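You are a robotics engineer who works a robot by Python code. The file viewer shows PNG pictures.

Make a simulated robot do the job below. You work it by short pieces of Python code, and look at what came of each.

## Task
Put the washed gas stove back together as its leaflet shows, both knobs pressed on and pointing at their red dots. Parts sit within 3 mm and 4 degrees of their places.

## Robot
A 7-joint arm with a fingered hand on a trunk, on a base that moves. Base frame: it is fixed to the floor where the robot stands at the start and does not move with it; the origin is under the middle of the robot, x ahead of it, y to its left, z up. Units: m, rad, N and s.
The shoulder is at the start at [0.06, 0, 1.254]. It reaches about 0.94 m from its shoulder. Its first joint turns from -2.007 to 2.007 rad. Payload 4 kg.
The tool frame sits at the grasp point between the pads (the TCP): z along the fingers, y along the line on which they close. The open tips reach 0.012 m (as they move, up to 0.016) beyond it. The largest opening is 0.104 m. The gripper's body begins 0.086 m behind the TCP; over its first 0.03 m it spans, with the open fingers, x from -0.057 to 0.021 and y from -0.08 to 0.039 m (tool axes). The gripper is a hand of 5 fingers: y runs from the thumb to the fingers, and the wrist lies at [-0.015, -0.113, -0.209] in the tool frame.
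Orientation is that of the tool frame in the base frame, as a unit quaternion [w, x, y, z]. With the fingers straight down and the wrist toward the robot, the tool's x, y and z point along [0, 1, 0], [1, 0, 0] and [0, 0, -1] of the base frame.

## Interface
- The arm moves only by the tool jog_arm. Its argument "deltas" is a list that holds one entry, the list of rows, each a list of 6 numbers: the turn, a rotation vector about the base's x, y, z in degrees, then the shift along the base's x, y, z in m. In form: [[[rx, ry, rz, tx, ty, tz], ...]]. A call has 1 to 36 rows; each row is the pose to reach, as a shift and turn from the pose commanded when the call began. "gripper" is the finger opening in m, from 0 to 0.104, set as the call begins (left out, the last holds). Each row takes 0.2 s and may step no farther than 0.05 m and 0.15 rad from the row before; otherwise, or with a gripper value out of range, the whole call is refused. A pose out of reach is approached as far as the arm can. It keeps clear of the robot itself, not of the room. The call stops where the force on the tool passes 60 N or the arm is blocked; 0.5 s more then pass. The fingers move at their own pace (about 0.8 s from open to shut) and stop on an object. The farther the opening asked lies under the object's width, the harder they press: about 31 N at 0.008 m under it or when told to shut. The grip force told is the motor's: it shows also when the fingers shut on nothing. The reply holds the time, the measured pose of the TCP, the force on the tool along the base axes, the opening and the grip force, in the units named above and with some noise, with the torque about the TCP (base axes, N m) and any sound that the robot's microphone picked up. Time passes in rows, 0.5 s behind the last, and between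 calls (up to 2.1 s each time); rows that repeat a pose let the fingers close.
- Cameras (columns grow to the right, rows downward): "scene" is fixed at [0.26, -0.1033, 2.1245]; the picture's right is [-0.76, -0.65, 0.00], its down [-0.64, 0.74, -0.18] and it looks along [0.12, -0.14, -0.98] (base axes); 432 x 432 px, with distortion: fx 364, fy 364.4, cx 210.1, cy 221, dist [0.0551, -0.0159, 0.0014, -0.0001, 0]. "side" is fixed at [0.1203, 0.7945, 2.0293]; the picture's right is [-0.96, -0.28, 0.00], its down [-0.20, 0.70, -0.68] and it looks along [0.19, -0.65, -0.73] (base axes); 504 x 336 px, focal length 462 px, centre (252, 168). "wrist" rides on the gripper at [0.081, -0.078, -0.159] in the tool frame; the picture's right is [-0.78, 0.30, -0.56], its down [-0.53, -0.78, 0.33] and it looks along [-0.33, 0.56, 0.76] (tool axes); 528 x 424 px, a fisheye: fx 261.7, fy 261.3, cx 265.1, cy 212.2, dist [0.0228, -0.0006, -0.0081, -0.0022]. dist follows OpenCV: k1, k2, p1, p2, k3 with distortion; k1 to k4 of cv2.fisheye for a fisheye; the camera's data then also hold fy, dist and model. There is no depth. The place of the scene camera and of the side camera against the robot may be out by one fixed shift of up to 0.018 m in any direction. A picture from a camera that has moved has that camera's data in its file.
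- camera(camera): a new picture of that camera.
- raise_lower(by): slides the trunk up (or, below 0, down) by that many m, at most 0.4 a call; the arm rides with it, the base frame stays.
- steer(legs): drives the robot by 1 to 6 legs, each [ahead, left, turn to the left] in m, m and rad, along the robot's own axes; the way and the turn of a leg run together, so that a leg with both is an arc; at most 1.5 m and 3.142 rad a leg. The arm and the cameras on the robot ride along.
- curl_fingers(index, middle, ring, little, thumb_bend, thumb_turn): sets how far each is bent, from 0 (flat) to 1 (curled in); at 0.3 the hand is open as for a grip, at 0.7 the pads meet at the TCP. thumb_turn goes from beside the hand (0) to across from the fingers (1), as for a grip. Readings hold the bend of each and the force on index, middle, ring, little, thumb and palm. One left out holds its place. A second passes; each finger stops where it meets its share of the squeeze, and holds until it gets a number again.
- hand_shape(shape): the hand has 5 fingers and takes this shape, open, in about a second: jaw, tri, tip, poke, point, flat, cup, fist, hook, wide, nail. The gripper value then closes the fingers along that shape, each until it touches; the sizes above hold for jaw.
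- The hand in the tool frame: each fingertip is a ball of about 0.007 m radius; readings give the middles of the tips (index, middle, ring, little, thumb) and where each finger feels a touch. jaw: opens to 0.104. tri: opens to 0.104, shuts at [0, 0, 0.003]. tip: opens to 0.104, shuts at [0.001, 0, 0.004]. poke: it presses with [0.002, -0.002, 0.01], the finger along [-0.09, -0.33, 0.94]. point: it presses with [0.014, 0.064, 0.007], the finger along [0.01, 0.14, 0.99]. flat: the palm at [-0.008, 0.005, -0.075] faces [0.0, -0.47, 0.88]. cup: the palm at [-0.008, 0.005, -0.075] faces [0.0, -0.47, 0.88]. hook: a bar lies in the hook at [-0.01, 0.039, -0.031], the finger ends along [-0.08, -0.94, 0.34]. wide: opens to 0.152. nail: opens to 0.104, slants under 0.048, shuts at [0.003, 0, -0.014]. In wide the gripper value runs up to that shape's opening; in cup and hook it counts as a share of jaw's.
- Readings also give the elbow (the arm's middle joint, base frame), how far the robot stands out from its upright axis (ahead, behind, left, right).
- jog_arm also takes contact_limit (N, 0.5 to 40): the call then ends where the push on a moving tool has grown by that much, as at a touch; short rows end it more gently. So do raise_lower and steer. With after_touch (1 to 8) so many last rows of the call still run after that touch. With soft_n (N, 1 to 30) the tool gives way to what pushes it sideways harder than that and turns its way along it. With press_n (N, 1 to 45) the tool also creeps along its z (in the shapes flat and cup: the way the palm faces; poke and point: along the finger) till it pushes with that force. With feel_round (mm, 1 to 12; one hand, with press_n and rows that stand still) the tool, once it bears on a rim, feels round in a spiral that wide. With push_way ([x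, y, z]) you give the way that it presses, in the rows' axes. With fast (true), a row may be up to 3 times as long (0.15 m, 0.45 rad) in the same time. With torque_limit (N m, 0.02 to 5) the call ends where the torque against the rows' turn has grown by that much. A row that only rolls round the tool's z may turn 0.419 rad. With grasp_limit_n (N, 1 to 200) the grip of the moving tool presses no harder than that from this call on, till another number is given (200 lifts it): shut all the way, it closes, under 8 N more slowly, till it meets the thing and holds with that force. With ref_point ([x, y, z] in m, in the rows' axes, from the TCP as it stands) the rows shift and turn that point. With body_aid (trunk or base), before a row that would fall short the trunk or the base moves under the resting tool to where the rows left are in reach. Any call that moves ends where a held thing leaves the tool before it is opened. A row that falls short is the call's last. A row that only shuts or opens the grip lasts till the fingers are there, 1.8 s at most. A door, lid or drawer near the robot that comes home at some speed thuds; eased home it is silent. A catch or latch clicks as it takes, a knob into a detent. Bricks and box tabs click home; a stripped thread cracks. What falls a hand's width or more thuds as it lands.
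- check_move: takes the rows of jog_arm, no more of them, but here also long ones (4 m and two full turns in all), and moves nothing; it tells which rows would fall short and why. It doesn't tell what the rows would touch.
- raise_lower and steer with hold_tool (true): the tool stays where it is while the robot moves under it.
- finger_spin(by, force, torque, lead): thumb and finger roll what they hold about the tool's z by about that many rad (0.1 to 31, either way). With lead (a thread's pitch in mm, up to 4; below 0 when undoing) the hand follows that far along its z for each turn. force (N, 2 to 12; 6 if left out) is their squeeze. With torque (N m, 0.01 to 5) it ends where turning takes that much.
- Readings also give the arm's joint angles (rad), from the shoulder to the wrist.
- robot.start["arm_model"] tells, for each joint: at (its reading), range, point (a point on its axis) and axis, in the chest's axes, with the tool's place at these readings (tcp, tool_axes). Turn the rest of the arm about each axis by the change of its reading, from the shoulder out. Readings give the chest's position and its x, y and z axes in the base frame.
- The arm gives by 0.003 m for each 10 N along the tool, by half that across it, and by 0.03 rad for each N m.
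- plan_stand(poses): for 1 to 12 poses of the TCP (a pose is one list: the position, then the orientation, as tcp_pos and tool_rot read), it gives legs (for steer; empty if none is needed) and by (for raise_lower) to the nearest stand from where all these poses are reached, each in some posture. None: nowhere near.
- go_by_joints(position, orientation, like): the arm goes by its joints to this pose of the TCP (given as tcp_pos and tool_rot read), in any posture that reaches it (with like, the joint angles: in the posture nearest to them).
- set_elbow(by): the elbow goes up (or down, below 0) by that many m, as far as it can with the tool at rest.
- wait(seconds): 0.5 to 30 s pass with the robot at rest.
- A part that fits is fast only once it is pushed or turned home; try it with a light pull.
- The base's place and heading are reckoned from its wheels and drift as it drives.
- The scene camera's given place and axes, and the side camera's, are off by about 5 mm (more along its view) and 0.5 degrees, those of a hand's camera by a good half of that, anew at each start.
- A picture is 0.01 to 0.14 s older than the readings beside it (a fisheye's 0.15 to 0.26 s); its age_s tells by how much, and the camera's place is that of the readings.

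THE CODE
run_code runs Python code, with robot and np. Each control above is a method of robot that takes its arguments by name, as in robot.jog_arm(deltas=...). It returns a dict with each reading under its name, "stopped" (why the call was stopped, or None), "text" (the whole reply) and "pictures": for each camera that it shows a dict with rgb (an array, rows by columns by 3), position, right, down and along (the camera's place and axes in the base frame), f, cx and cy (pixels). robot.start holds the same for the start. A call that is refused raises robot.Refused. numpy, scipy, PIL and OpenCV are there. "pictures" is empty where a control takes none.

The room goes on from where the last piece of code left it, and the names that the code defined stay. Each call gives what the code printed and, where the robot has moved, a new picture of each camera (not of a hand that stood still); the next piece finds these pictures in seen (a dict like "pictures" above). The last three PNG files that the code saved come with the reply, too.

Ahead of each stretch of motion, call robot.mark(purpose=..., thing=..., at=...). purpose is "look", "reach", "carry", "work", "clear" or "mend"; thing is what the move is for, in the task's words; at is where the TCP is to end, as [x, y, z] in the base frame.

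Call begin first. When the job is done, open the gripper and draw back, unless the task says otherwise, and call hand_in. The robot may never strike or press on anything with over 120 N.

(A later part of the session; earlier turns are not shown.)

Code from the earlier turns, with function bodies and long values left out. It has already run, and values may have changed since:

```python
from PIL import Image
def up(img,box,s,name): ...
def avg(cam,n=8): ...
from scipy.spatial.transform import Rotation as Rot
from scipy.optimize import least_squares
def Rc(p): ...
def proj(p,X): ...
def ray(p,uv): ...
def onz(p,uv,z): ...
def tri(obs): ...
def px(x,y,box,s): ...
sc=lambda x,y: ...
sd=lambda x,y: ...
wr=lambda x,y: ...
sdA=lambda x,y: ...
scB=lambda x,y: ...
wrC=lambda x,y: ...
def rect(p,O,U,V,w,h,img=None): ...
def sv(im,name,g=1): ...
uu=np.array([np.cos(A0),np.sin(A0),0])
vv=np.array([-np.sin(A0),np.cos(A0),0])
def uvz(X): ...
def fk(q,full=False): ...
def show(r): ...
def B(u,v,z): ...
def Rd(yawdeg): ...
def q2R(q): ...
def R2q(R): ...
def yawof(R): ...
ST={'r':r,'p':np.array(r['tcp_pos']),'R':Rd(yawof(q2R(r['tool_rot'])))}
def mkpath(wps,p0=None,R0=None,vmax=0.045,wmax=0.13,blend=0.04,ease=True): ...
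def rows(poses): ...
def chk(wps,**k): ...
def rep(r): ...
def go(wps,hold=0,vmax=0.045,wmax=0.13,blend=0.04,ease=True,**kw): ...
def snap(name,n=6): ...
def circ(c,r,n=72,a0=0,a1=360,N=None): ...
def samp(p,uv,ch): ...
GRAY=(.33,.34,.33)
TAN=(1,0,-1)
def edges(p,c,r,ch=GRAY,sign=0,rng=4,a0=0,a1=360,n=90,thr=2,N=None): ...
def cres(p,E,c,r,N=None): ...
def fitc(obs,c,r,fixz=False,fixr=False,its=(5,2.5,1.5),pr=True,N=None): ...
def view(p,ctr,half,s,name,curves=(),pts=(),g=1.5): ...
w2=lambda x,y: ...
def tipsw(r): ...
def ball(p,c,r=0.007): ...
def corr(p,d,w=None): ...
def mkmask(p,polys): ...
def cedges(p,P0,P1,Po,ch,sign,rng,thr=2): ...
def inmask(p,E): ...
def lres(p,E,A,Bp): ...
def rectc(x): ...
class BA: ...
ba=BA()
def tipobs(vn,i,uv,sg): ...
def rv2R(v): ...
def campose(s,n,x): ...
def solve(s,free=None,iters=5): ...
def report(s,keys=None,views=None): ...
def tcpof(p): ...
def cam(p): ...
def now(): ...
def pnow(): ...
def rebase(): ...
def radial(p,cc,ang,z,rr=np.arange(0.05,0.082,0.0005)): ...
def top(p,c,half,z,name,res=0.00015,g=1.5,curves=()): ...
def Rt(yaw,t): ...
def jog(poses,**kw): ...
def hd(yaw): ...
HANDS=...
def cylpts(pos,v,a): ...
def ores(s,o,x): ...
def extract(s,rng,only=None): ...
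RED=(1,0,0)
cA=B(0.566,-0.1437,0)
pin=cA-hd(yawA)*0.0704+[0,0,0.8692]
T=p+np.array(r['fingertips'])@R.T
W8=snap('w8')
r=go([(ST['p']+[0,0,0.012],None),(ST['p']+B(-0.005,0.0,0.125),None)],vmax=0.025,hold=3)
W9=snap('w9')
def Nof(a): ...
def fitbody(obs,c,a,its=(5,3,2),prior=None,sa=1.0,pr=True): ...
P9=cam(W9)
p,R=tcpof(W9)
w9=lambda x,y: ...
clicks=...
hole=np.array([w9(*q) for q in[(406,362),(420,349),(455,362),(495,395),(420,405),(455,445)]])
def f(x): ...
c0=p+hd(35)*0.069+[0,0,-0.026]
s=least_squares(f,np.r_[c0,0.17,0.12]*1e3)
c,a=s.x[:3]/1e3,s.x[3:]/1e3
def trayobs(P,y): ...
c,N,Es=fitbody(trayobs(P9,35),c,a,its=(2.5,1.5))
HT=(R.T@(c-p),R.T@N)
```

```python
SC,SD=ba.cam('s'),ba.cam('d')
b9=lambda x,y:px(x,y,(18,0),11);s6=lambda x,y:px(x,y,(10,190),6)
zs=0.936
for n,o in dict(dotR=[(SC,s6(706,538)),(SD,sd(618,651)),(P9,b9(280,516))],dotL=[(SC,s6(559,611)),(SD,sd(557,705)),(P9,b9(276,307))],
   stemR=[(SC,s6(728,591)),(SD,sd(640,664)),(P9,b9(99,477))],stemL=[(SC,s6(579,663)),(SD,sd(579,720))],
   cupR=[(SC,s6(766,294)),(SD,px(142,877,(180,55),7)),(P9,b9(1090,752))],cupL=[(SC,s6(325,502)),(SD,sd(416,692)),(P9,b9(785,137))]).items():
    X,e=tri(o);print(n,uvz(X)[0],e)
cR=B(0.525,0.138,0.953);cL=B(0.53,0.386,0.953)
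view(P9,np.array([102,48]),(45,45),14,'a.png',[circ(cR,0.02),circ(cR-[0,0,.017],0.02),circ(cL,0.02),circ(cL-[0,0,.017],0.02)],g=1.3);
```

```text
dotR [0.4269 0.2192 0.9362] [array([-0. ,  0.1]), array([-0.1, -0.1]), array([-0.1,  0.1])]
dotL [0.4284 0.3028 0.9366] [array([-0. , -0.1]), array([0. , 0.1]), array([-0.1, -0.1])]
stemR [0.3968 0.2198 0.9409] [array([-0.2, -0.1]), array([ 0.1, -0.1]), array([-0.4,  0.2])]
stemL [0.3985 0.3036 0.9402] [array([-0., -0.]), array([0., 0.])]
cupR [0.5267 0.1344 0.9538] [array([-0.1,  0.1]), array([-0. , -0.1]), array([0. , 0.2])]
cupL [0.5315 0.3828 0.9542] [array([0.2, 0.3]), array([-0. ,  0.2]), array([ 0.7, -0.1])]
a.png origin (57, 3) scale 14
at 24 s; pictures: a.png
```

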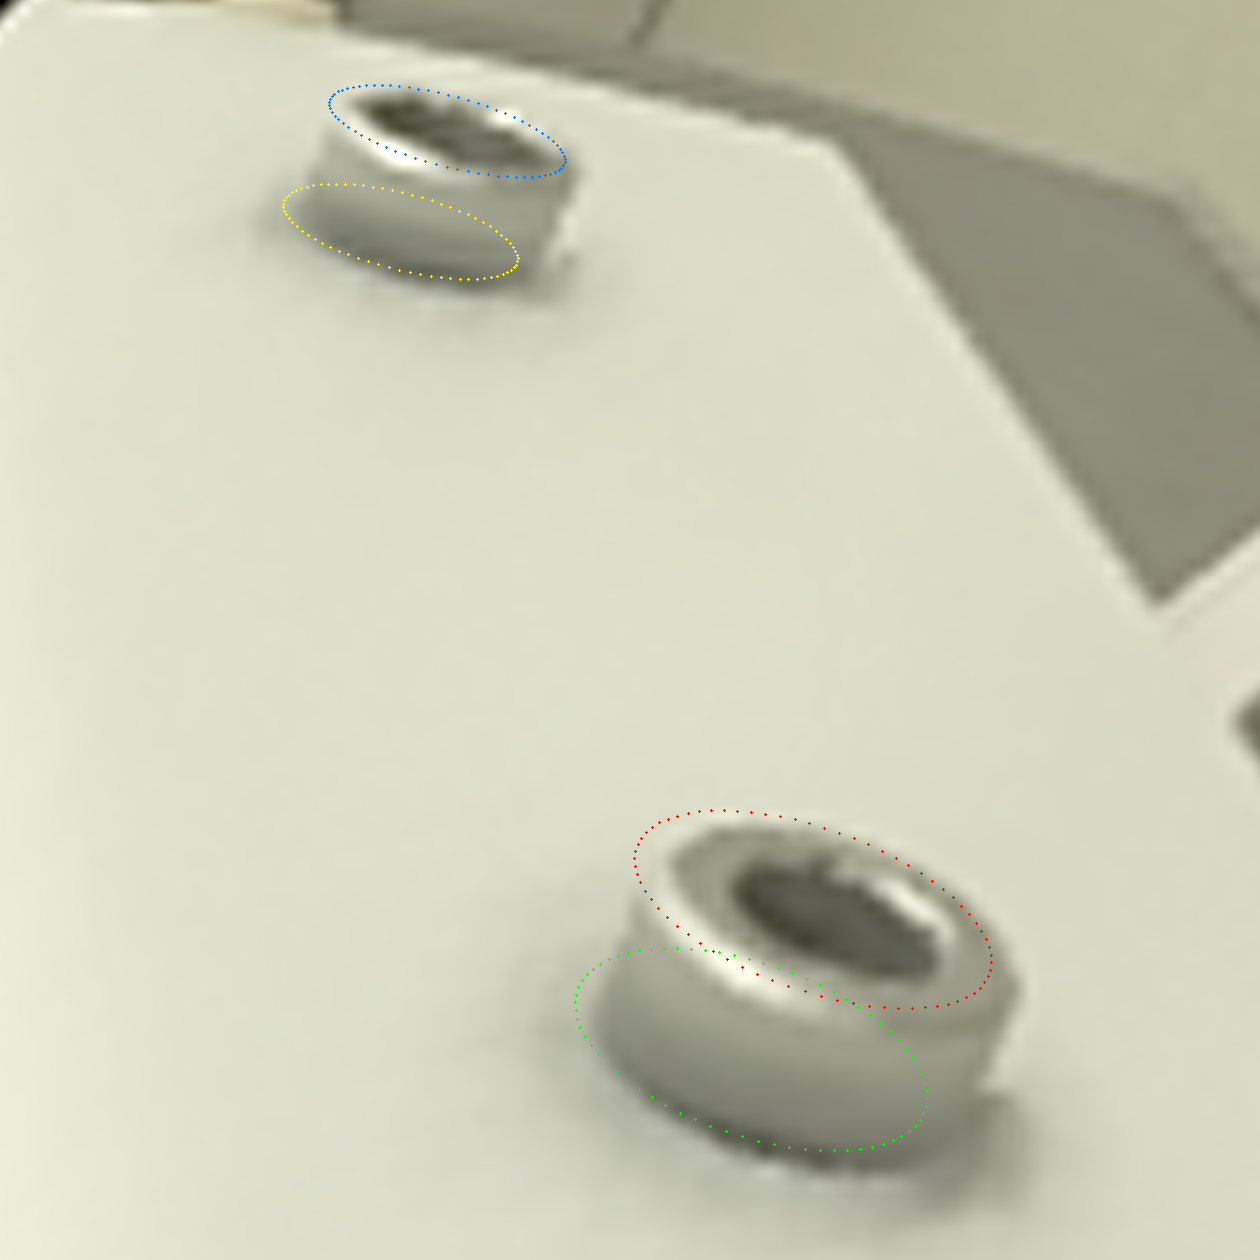

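```python
def level(R,Nt,frac=1.0):
    n=R@Nt;ax=np.cross(n,[0,0,1.]);a=np.arcsin(np.linalg.norm(ax))
    return R if a<1e-9 else Rot.from_rotvec(ax/np.linalg.norm(ax)*a*frac).as_matrix()@R
def holdpose(c,R0,H,frac=1.0):
    R=level(R0,H[1],frac);return (np.asarray(c)-R@H[0],R)
cR=B(0.5267,0.1344,0);cL=B(0.5315,0.3828,0)
HT=(np.array([0.0015,0.051,0.047]),HT[1])
w1=holdpose(cL+B(0.012,-0.112,0.99),Rt(15,30),HT)
w0=(ST['p']+B(-0.005,0.10,0.025),Rt(28,28))
chk([w0,w1,holdpose(cL+B(0,0,0.99),Rt(15,30),HT),holdpose(cL+B(0,0,0.939),Rt(15,30),HT)])
r=go([w0,w1],vmax=0.035,hold=3);print(r['fingertips']);p,R=pnow()
W10=snap('w10');mkmask(W10,[HANDS]);P=cam(W10)
c,N=p+R@HT[0],R@HT[1]
view(P,np.array([200,190]),(140,110),5,'a.png',[circ(c+0.0132*N,0.0734,120,N=N),circ(c,0.0214,N=N),circ(cL+[0,0,.936],0.021)],g=1.4);
```

```text
every row is in reach
fingertips at the last pose, as now bent (base frame): [[0.578, 0.165, 0.948], [0.576, 0.148, 0.948], [0.525, 0.139, 1.0], [0.52, 0.127, 1.002], [0.567, 0.158, 0.943]]
t 28.4 stop: None | uvz [0.4786 0.2516 0.9992] yaw 15.7 tilt [32.3   7.62] err mm [ 1.3 -0.1  0.7]
   F [-0.1 -0.  -0.6] T [0.01 0.01 0.02] w 0.0002 gf 30.6 ff [14.7, 14.7, 0.1, 0.0, 29.8, 0.0] q [-0.663, 1.143, 0.517, 1.709, 0.726, -1.295, -0.616]
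   >> mean force: [0.2, 0.11, -0.6]
   >> touch: [[0.0091, 0.002, 0.0031], [-0.0086, 0.0016, 0.003], -, -, [0.0014, -0.0014, 0.0032]]
   >> joints allow a turn about the tool's z of: [4.887, -4.538]
[[0.0093, 0.0058, 0.0036], [-0.0091, 0.0064, 0.0034], [-0.0248, -0.0036, -0.066], [-0.037, -0.0054, -0.0697], [0.0005, -0.0059, 0.0023]]
now [0.4777 0.2509 0.999 ] yaw 15.82 tilt [32.31  7.71] err [0. 0. 0.]
a.png origin (60, 80) scale 5
at 28 s; pictures: scene, wrist, side, a.png
```

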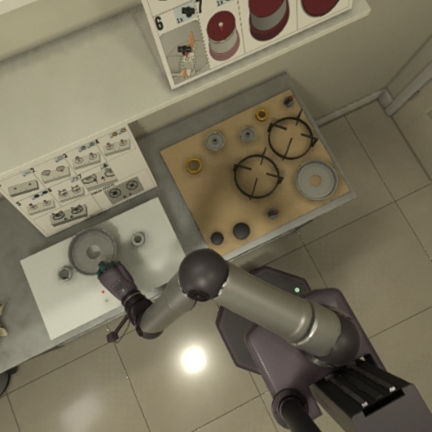

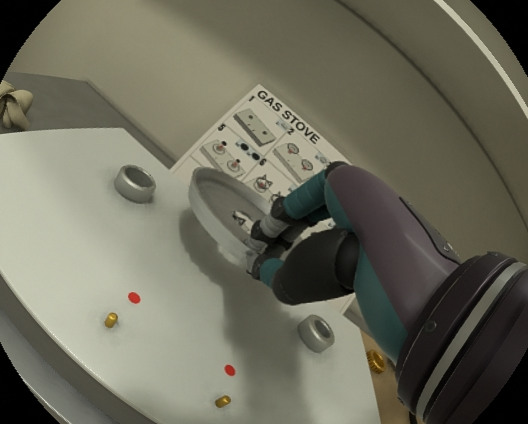

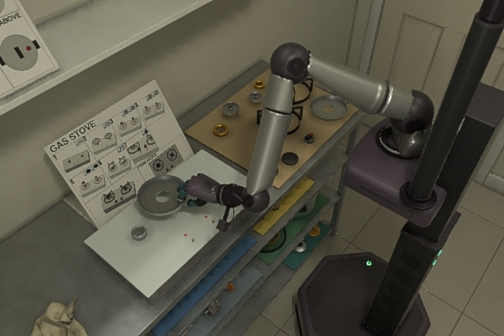

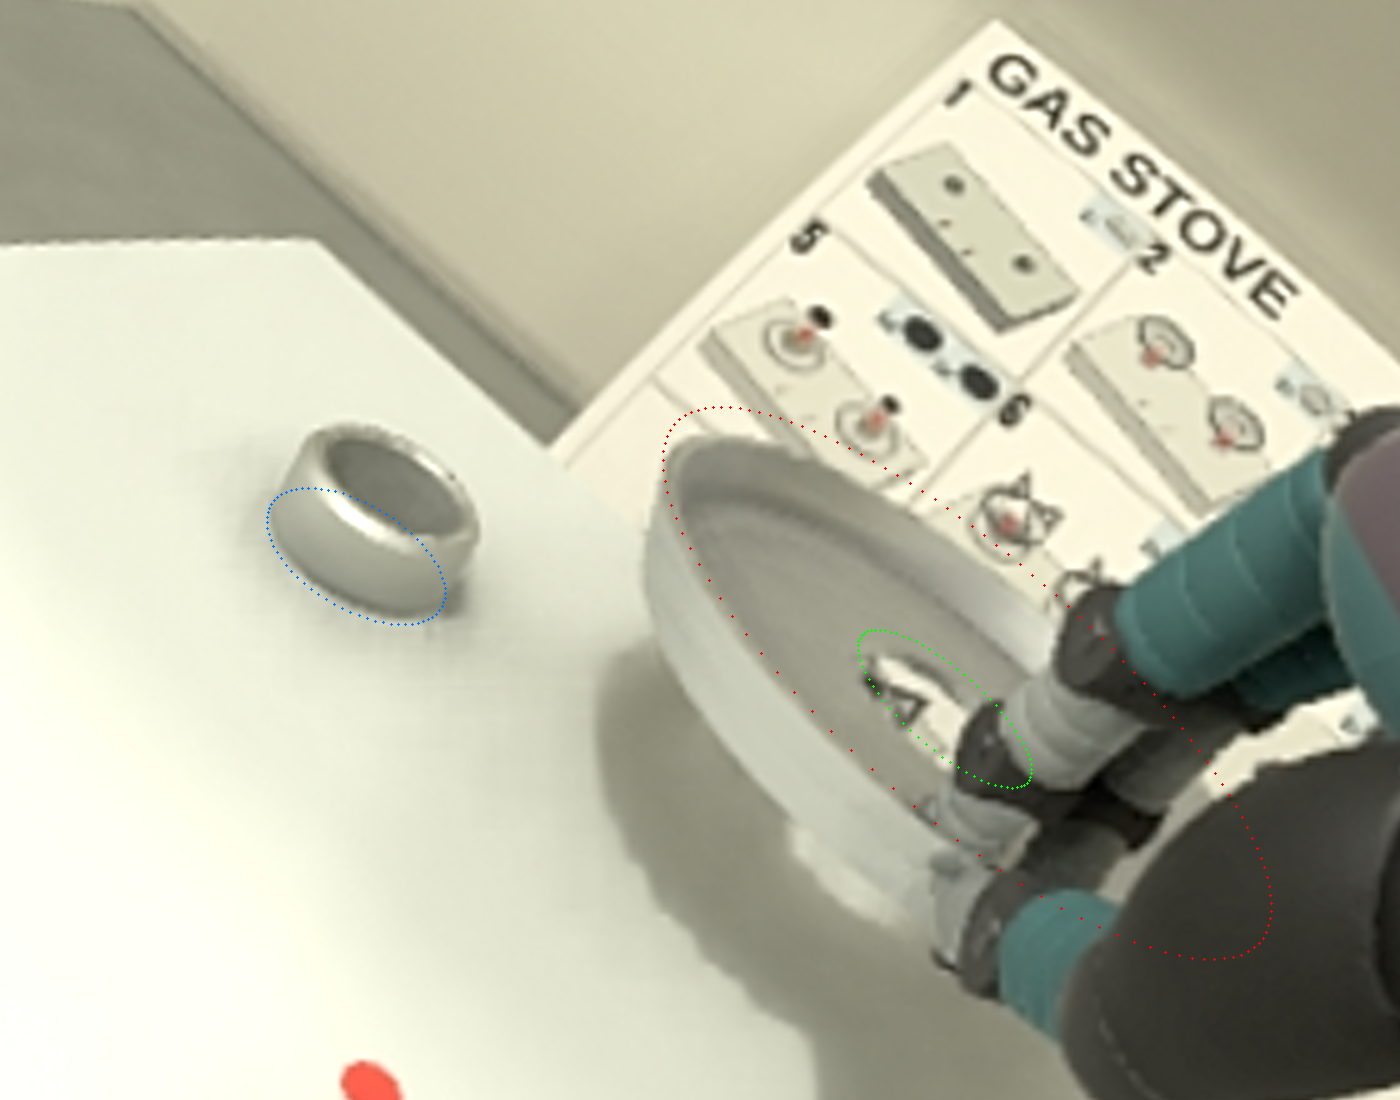

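```python
P=cam(W10)
def tile(ims,name):
    h=max(i.shape[0] for i in ims);Image.fromarray(np.concatenate([np.pad(i,((0,h-i.shape[0]),(0,4),(0,0))) for i in ims],1)).save(name)
tile([view(P,np.array([135,184]),26,14,None,g=1.2),view(P,np.array([316,333]),26,14,None,g=1.2)],'a.png')
tile([view(P,np.array([111,320]),14,24,None,g=1.2),view(P,np.array([223,401]),14,24,None,g=1.2)],'b.png')
def redc(p,X,h=9):
    c=proj(p,X)[0];x0,y0=int(c[0])-h,int(c[1])-h;im=p['f32'][y0:y0+2*h+1,x0:x0+2*h+1];w=im[...,0]-im[...,1];w=w-np.median(w);w=np.clip(w-0.15*w.max(),0,None)
    Y,X_=np.mgrid[:w.shape[0],:w.shape[1]];return np.array([x0+(w*X_).sum()/w.sum(),y0+(w*Y).sum()/w.sum()])
ba.par('dotR',[.4269,.2192,.9362],.1);ba.par('dotL',[.4284,.3028,.9364],.1)
for o in ba.obs: o['frozen']=True
ba.addview('w9',W9,'wrist');ba.addview('w10',W10,'wrist')
for v in('s','d','w0','w9','w10'):
    for k in('dotR','dotL'):
        p=ba.cam(v);c=proj(p,B(*ba.x[k]))[0]
        if c[1]<6: continue
        e=redc(p,B(*ba.x[k]),10 if v=='w10' else 4);print(v,k,e-c);ba.obs.append(dict(t='pt',k=k,v=v,E=e[None],sg=.15))
ba.extra.append((lambda x,c:(np.array([x['dotR'][2],x['dotL'][2]])-x['stove'][5]-0.0002)/3e-4,['dotR','dotL','stove']))
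ba.extra.append((lambda x,c:(x['board'][5]-0.8585)/6e-4,['board']))
mkmask(W9,[HANDS,[[185,160],[260,165],[280,280],[185,220]]]);mkmask(W10,[HANDS,[[183,160],[260,165],[280,280],[183,220]]])
ba.obs+=[dict(t='line',k='stove',i=i,v='w10',ch=GRAY,s=-1) for i in(0,2,3)]+[dict(t='line',k='stove',i=1,v='w10',ch=GRAY,s=-1,a=(.82,.98),n=12)]
ba.obs+=[dict(t='line',k='stove',i=0,v='w9',ch=GRAY,s=-1,sg=1),dict(t='line',k='stove',i=1,v='w9',ch=GRAY,s=0,a=(.03,.95))]
ba.obs+=[dict(t='line',k='board',i=i,v='w9',ch=TAN,s=-1) for i in(2,3)]+[dict(t='cyl',k=k,v='w9',ch=RED,s=1,sg=.7) for k in('capS','capL')]
ba.par('boreL',[.5315,.3828,.954,.0145],.1);ba.par('boreR',[.5267,.1344,.954,.0115],.1)
for v in('w9','w10'):
    for k in('boreL','boreR'): ba.obs.append(dict(t='circ',k=k,v=v,ch=GRAY,s=1,n=36 if v=='w10' else 16))
for rng in (3,2): ba.extract(rng);ba.solve(iters=3)
ba.report(keys=['wrist','scene','side','shift','odo','board','stove','dotR','dotL','boreL','boreR','vw9','vw10','vw5','vw7','capS','capL','holeA','rimA'],views=['w9','w10'])
```

```text
s dotR [0.0683 0.0226]
s dotL [-0.0384  0.1659]
d dotR [-0.0681 -0.1261]
d dotL [-0.2467 -0.1405]
w0 dotR [ 0.223  -0.0031]
w9 dotR [ 0.1497 -0.1426]
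w9 dotL [ 0.1176 -0.0166]
w10 dotR [ 0.5084 -1.4359]
w10 dotL [ 0.8029 -1.3431]
w9 dotR  3 -0.06/0.06 | w9 dotL  3 -0.02/0.02 | w10 dotR  3 -0.01/0.01 | w10 dotL  3 -0.03/0.03 | w10 stove 0 19 -0.06/0.07 | w10 stove 2 22 -0.02/0.09 | w10 stove 3 7 0.11/0.11 | w10 stove 1 12 -0.01/0.02 | w9 stove 0 29 -0.11/0.20 | w9 stove 1 25 -0.00/0.00 | w9 board 2 16 -0.02/0.02 | w9 board 3 9 -0.12/0.12 | w9 capS  39 0.09/0.13 | w9 capL  40 -0.02/0.10 | w9 boreL  15 -0.09/0.12 | w9 boreR  14 -0.10/0.29 | w10 boreL  30 -0.06/0.14 | w10 boreR  33 0.04/0.35 | 
wrist [-2.   1.8  0.7  0.2  1.5  2.3] [0.8 0.9 0.7 0.3 0.3 0.6]
scene [-2.6  2.3  3.8  1.9  0.3  5.7] [2.6 2.1 1.7 3.1 3.3 4.9]
side [ 1.8  2.3 -2.9 -1.6  0.2  1.4] [1.6 1.7 1.6 3.1 3.2 5. ]
shift [-0.2 -3.  -4.9] [3.5 3.7 4.7]
odo [ 3.7 -1.  -4.1] [0.8 1.  1.3]
board [ 579.6 -329.5  219.3  269.1   -5.9  858.2] [0.6 0.5 0.3 0.4 1.1 0.4]
stove [499.3 259.5 135.  239.4 -21.5 935.7] [0.6 0.5 0.2 0.3 1.2 0.4]
dotR [427.9 219.3 936.2] [0.6 0.4 0.4]
dotL [429.8 303.3 936.1] [0.7 0.4 0.4]
boreL [531.9 383.8 953.5  16. ] [1.1 0.7 0.6 0.2]
boreR [527.4 134.6 953.3  12. ] [0.6 0.5 0.4 0.2]
vw9 [-0.4 -0.  -0.4 -0.  -0.3 -0.1] [0.6 0.6 0.6 0.2 0.2 0.2]
vw10 [ 0.1 -0.1 -0.1 -0.1  0.   0. ] [0.6 0.6 0.7 0.3 0.3 0.2]
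vw5 [ 0.3  0.3 -0.2 -0.1 -0.  -0.1] [0.6 0.6 0.6 0.2 0.2 0.2]
vw7 [ 0.3 -0.4  0.4  0.2  0.3  0.2] [0.6 0.6 0.6 0.2 0.2 0.2]
capS [422.  -98.9 870.4  22.9   5.3] [0.5 0.4 0.6 0.1 0.8]
capL [ 406.8 -186.2  871.    30.     5.4] [0.5 0.4 0.5 0.1 0.8]
holeA [ 565.8 -143.6  861.8   21.4] [0.6 0.3 0.5 0.1]
rimA [ 565.5 -143.6  875.    73.3] [0.6 0.4 0.6 0.2]
at 28 s; pictures: a.png, b.png
```

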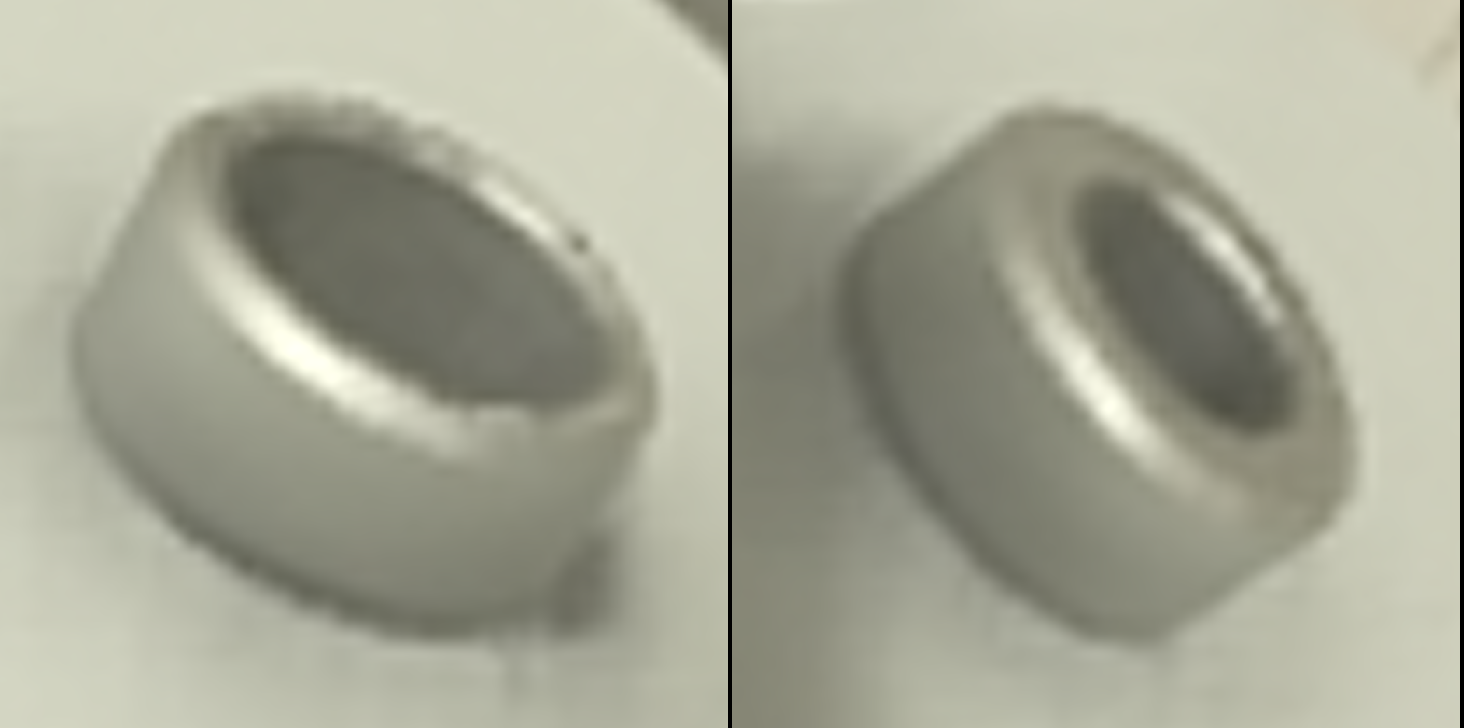

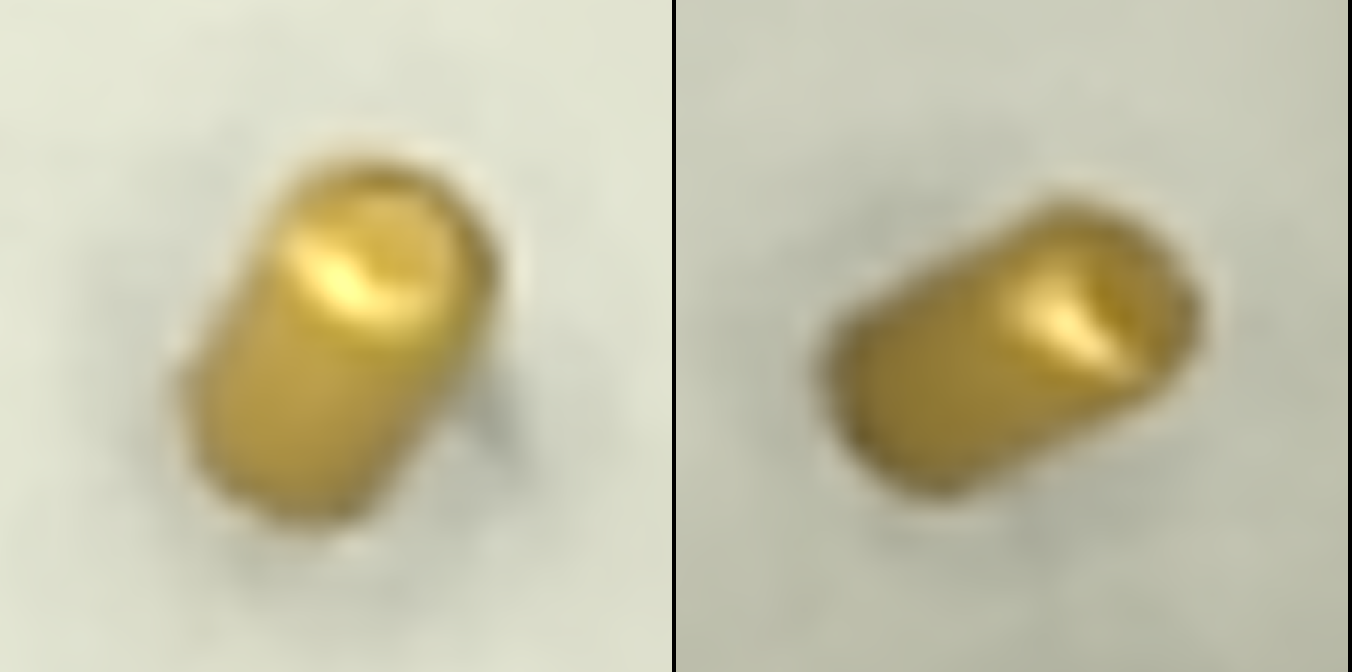

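```python
P=cam(W10);ZS=0.9358
for k in('boreL','boreR'):
    c=B(*ba.x[k][:2],ZS);d=uvz(P['position']-c)[0];a=np.degrees(np.arctan2(d[1],d[0]))
    fitc([(P,dict(ch=GRAY,sign=1,a0=a-80,a1=a+80,thr=1))],c,0.021,fixz=True,its=(2.5,1.5))
def fixedviews(n=6):
    S=avg('scene',n);D=avg('side',n);out=[]
    for q,ref in((S,ba.cam('s')),(D,ba.cam('d'))):
        for k in('position','right','down','along'): q[k]=ref[k]
        mkmask(q,[]);out.append(q)
    return out
S1,D1=fixedviews()
p,R=tcpof(W10);mkmask(W10,[HANDS]);P=cam(W10)
pinch_t=np.array([0.0008,0.0002,0.003])
def trayprior(p,R):
    X=p+R@pinch_t
    def f(c,N):
        h=(X-c)@N;rad=np.linalg.norm(X-c-h*N);return np.array([(rad-(0.0718-0.3*(0.0132-h)))/0.0004*0.3*3])
    return f
w10=lambda x,y:px(x,y,(60,80),5)
clicks=np.array([w10(*q) for q in[(663,470),(680,441),(720,435),(780,447),(850,477),(950,537),(1040,605),(670,520),(720,615),(790,705),(880,790)]])
def f(x):
    c,N=x[:3]/1e3,Nof(x[3:]/1e3);return np.r_[cres(P,clicks,c+0.0132*N,0.0734,N),trayprior(p,R)(c,N)]
s=least_squares(f,np.r_[p+R@HT[0],0.05,0.01]*1e3);c,a=s.x[:3]/1e3,s.x[3:]/1e3;print(uvz(c),np.degrees(a),s.fun)
y=16
obs=[(P,0.0734,0.0132,y-30,y+50,GRAY,1),(P,0.0702,0.0132,y+40,y+150,GRAY,1),(S1,0.0734,0.0132,y-140,y+140,GRAY,1,40),(D1,0.0734,0.0132,y-140,y+10,GRAY,1,30),(S1,0.0214,0,0,360,GRAY,-1,20)]
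c,N,Es=fitbody(obs,c,a,its=(2,1.5),prior=trayprior(p,R))
cv=[circ(c+0.0132*N,0.0734,120,N=N),circ(c,0.0214,N=N),circ(c-0.003*N,0.067,120,N=N)]
view(P,c,(70,60),9,'a.png',cv,g=1.5);
tile([view(S1,c,32,11,None,cv,g=1.3),view(D1,c,32,11,None,cv,g=1.3)],'b.png')
HT=(R.T@(c-p),R.T@N);print(HT,'pinch height',(p+R@pinch_t-c)@N)
```

```text
c [0.5345 0.3842 0.9358] r 0.0216 n [85] med 0.12
c [0.5283 0.134  0.9358] r 0.0210 n [90] med 0.12
[[0.5478 0.2682 0.9855]] [1.2729 1.0773] [-0.0575 -0.4486  0.2108  0.2243  0.1888 -0.0068 -0.2798  0.3362  0.2797 -0.2767 -0.1204 -0.0109]
c [0.5465 0.268  0.9854] lean deg [0.96 0.91] n [14, 24, 38, 28, 7] med [0.13, 0.48, 0.72, 0.11, 0.24] sd [0.32 0.15 0.2  1.54 3.48]
a.png origin (178, 165) scale 9
(array([-0.0011,  0.0499,  0.0522]), array([-0.0089,  0.5958, -0.8031])) pinch height 0.009861691989939579
at 28 s; pictures: a.png, b.png
```

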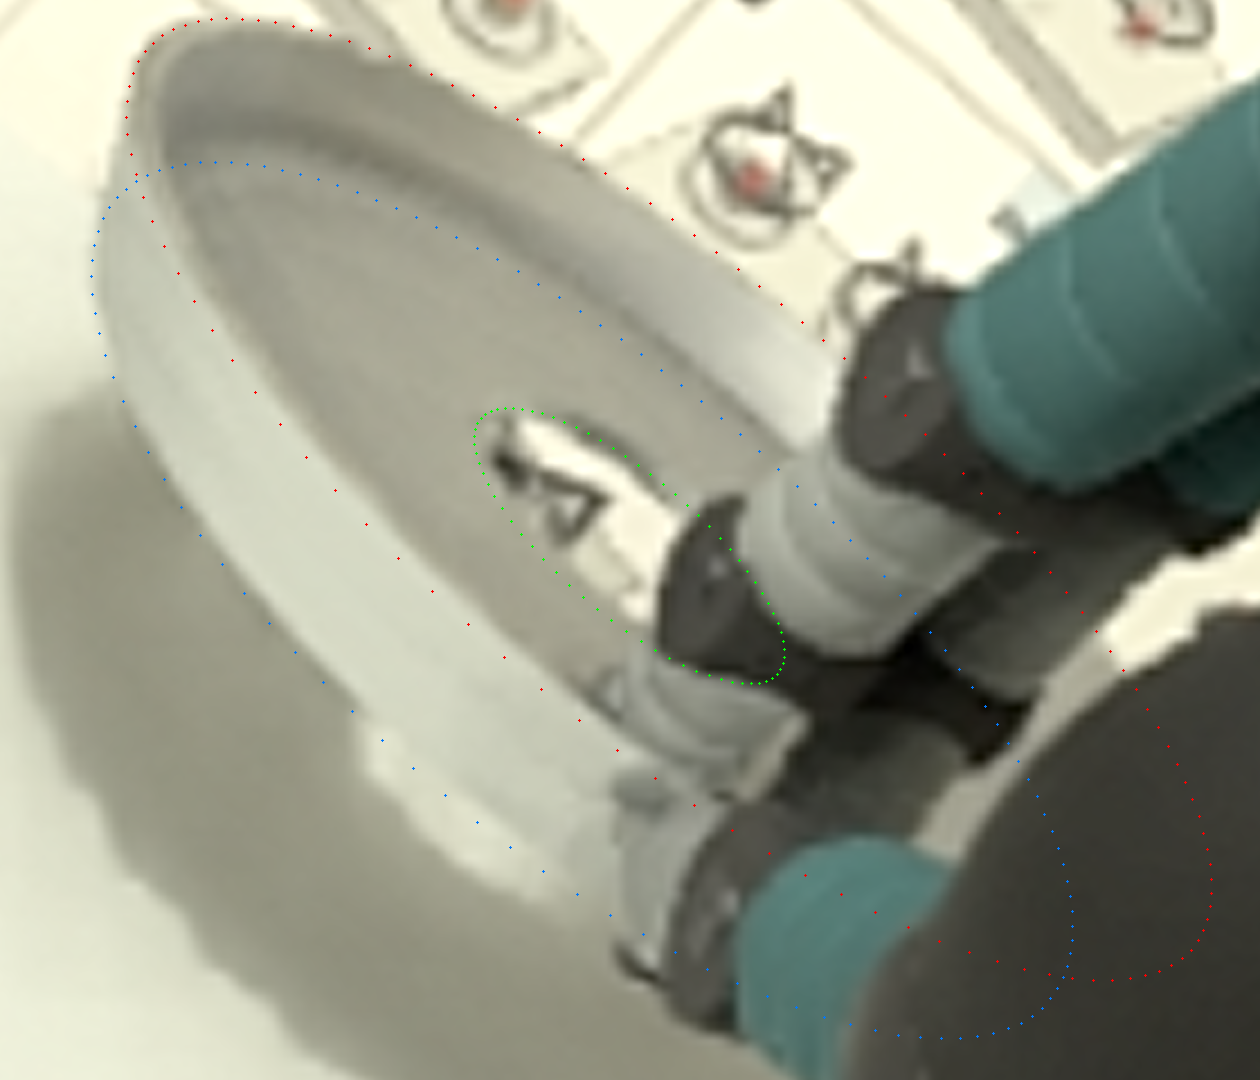

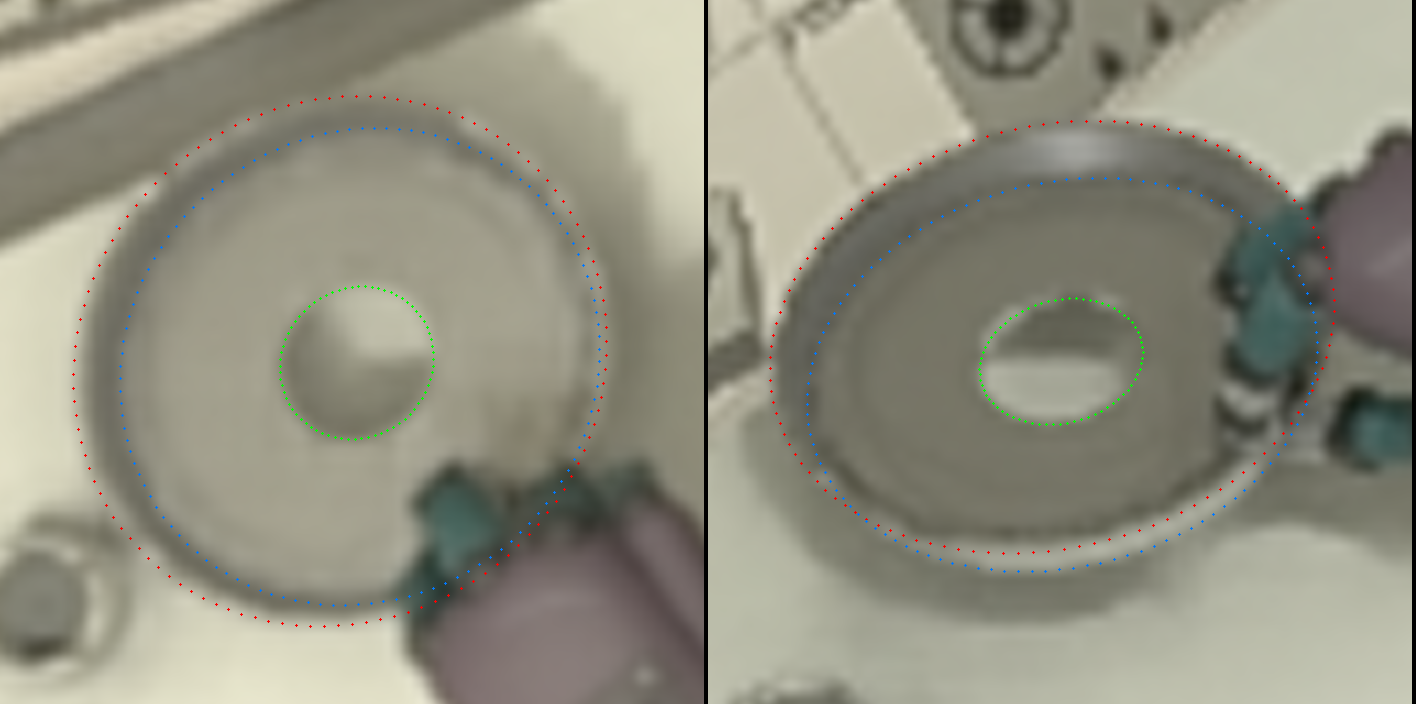

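```python
cL=B(0.5325,0.384,0);cR=B(0.5273,0.1342,0)
HT=(np.array([-0.001,0.0502,0.0523]),HT[1])
pa=holdpose(cL+B(0,-0.01,0.982),ST['R'],HT,0.5);pb=holdpose(cL+B(0,0,0.9615),ST['R'],HT,0.5)
r=go([pa,pb],vmax=0.025,blend=0.02,hold=3);p,R=pnow()
W11=snap('w11');mkmask(W11,[HANDS]);P=cam(W11);S1,D1=fixedviews()
c,N=p+R@HT[0],R@HT[1];print('expected',uvz(c),np.degrees(uvz(N)[0][:2]))
cv=[circ(c+0.0132*N,0.0734,120,N=N),circ(c,0.0214,N=N),circ(cL+[0,0,.9535],0.016)]
view(P,c,(70,60),9,'a.png',cv,g=1.5);
tile([view(S1,c,28,13,None,cv,g=1.3),view(D1,c,28,13,None,cv,g=1.3)],'b.png')
```

```text
t 30.5 stop: None | uvz [0.4642 0.3667 0.974 ] yaw 15.9 tilt [32.8   8.12] err mm [ 0.9 -0.  -0.3]
   F [ 0.3  0.3 -0.5] T [-0.03  0.05  0.01] w 0.0002 gf 31.5 ff [14.2, 15.5, 0.0, 0.1, 30.9, 0.0] q [-0.864, 1.333, 0.539, 1.292, 0.831, -1.253, -0.794]
   >> mean force: [-0.12, 0.54, -1.12]
   >> touch: [[0.0077, 0.0016, 0.0024], [-0.0077, 0.0006, 0.0016], -, -, [0.0001, -0.0004, 0.0033]]
   >> joints allow a turn about the tool's z of: [1.571, -3.491]
now [0.4631 0.3665 0.9747] yaw 16.00 tilt [32.77  8.23] err [0. 0. 0.]
expected [[0.5322 0.3842 0.962 ]] [0.3299 0.5018]
a.png origin (178, 165) scale 9
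at 31 s; pictures: scene, wrist, side, a.png, b.png
```

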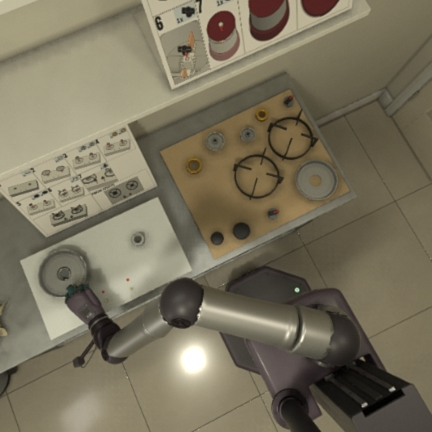

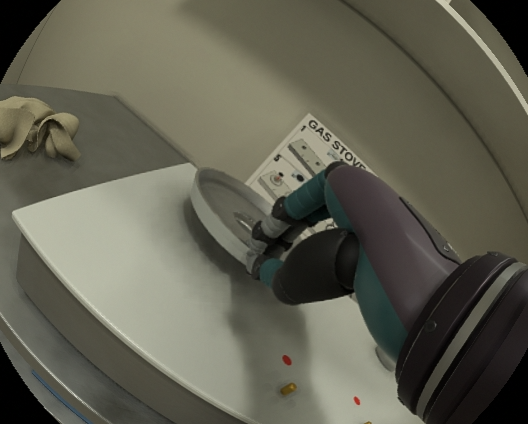

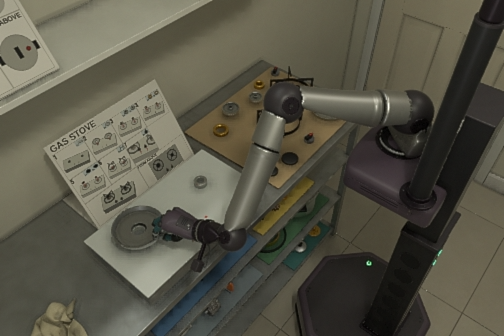

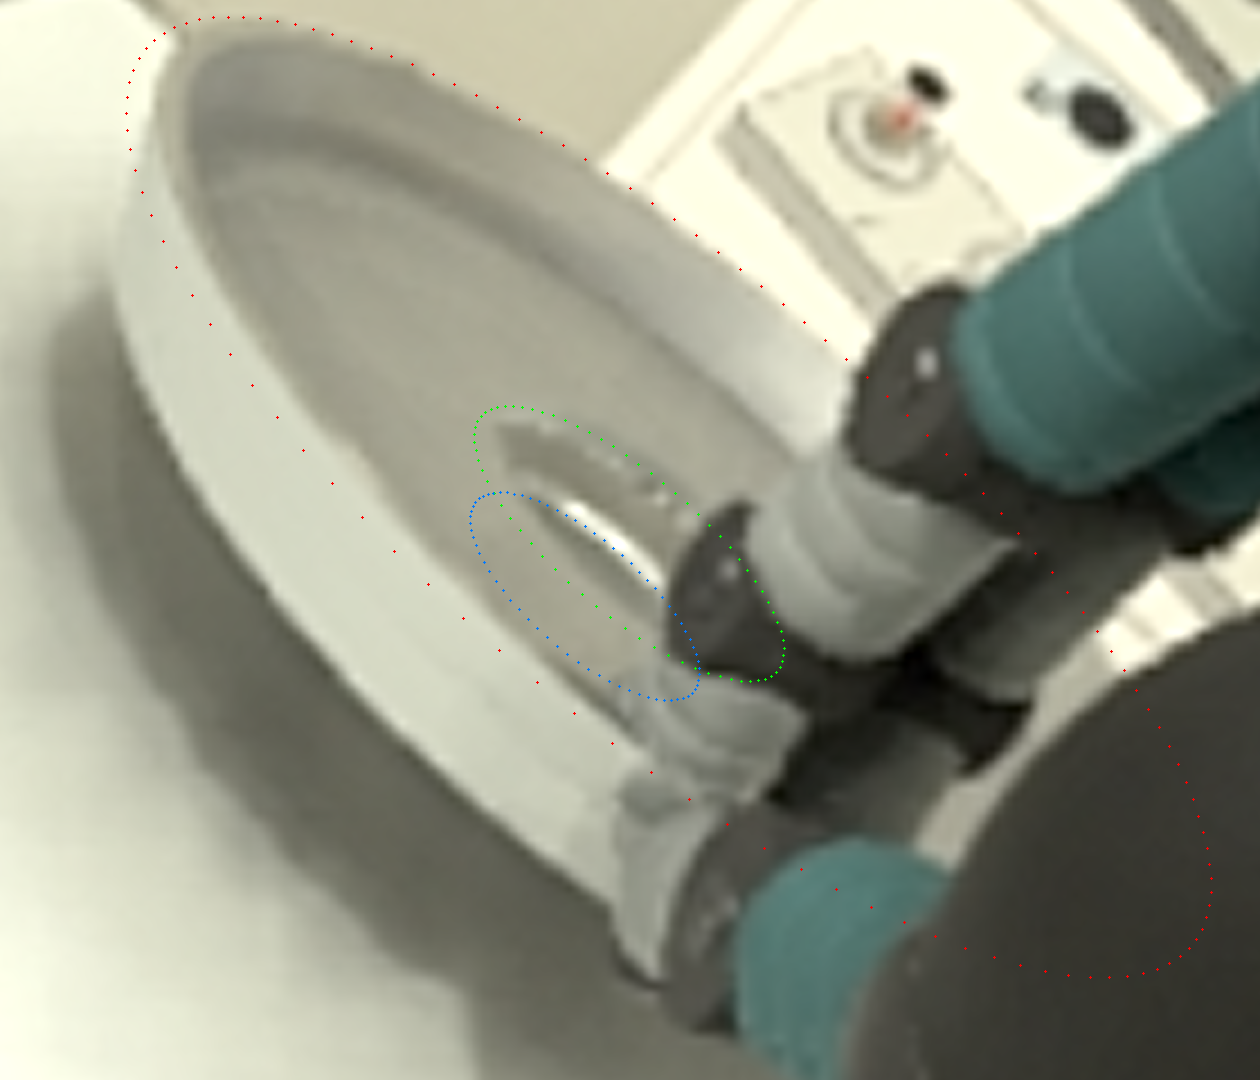

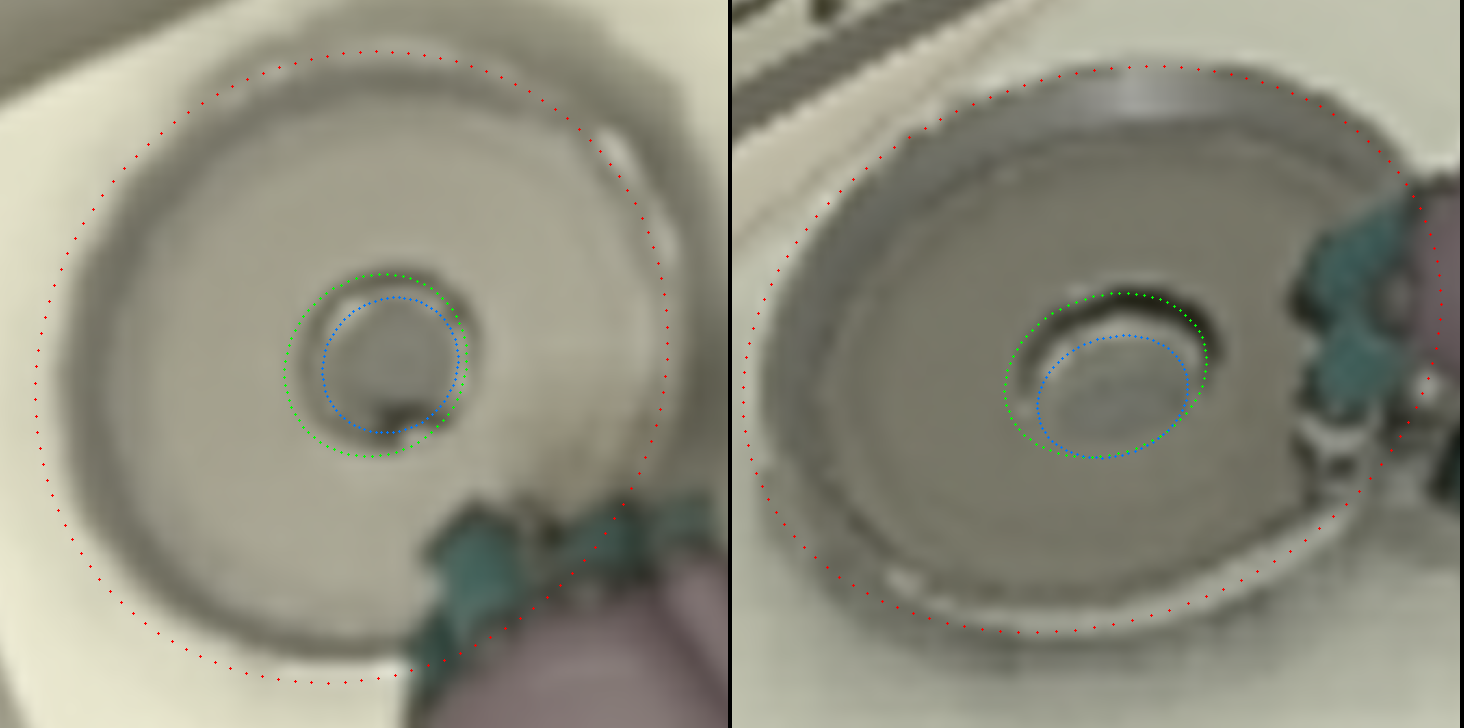

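```python
pinch_t=np.array([0.0001,0.0003,0.0027])
wa=lambda x,y:px(x,y,(178,165),9)
clicks=np.array([wa(*q) for q in[(157,100),(180,45),(250,20),(330,32),(420,66),(620,183),(720,257),(820,342)]])
inner=np.array([wa(*q) for q in[(186,110),(205,215),(262,335),(400,520),(500,630),(600,720)]])
def f(x):
    c,N=x[:3]/1e3,Nof(x[3:]/1e3);return np.r_[cres(P,clicks,c+0.0132*N,0.0734,N),cres(P,inner,c+0.0132*N,0.0702,N),trayprior(p,R)(c,N)]
s=least_squares(f,np.r_[p+R@HT[0],0.0,0.0]*1e3);c,a=s.x[:3]/1e3,s.x[3:]/1e3;print(uvz(c),np.degrees(a),s.fun)
obs=[(P,0.0734,0.0132,y-30,y+60,GRAY,1),(P,0.0702,0.0132,y+50,y+150,GRAY,1),(D1,0.0734,0.0132,y-140,y+30,GRAY,1,30),(P,0.0668,-0.003,y+90,y+160,GRAY,-1)]
c,N,Es=fitbody(obs,c,a,its=(2,1.5),prior=trayprior(p,R))
cv=[circ(c+0.0132*N,0.0734,120,N=N),circ(c,0.0216,N=N),circ(cL+[0,0,.9535],0.016),circ(c-0.003*N,0.0668,120,N=N)]
view(P,c,(70,60),9,'a.png',cv,Es[:2],g=1.5);
tile([view(S1,c,12,28,None,cv,g=1.3),view(D1,c,12,28,None,cv,g=1.3)],'b.png')
HT=(R.T@(c-p),R.T@N);print(HT,'pinch height',(p+R@pinch_t-c)@N)
```

```text
[[0.5346 0.3824 0.9606]] [ 0.2841 -1.4551] [-0.1489 -0.1779 -0.0098  0.1049  0.1836  0.1003 -0.0684 -0.1903  0.0299  0.2907  0.0777  0.1258 -0.2011 -0.1003 -0.0113]
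c [0.5325 0.382  0.9624] lean deg [0.77 0.24] n [18, 22, 28, 15] med [0.32, 0.75, 0.43, 0.13] sd [0.75 0.19 0.35 1.82 3.81]
a.png origin (180, 166) scale 9
(array([-0.0032,  0.0502,  0.0518]), array([-0.0152,  0.6008, -0.7993])) pinch height 0.009250583101648252
at 31 s; pictures: a.png, b.png
```

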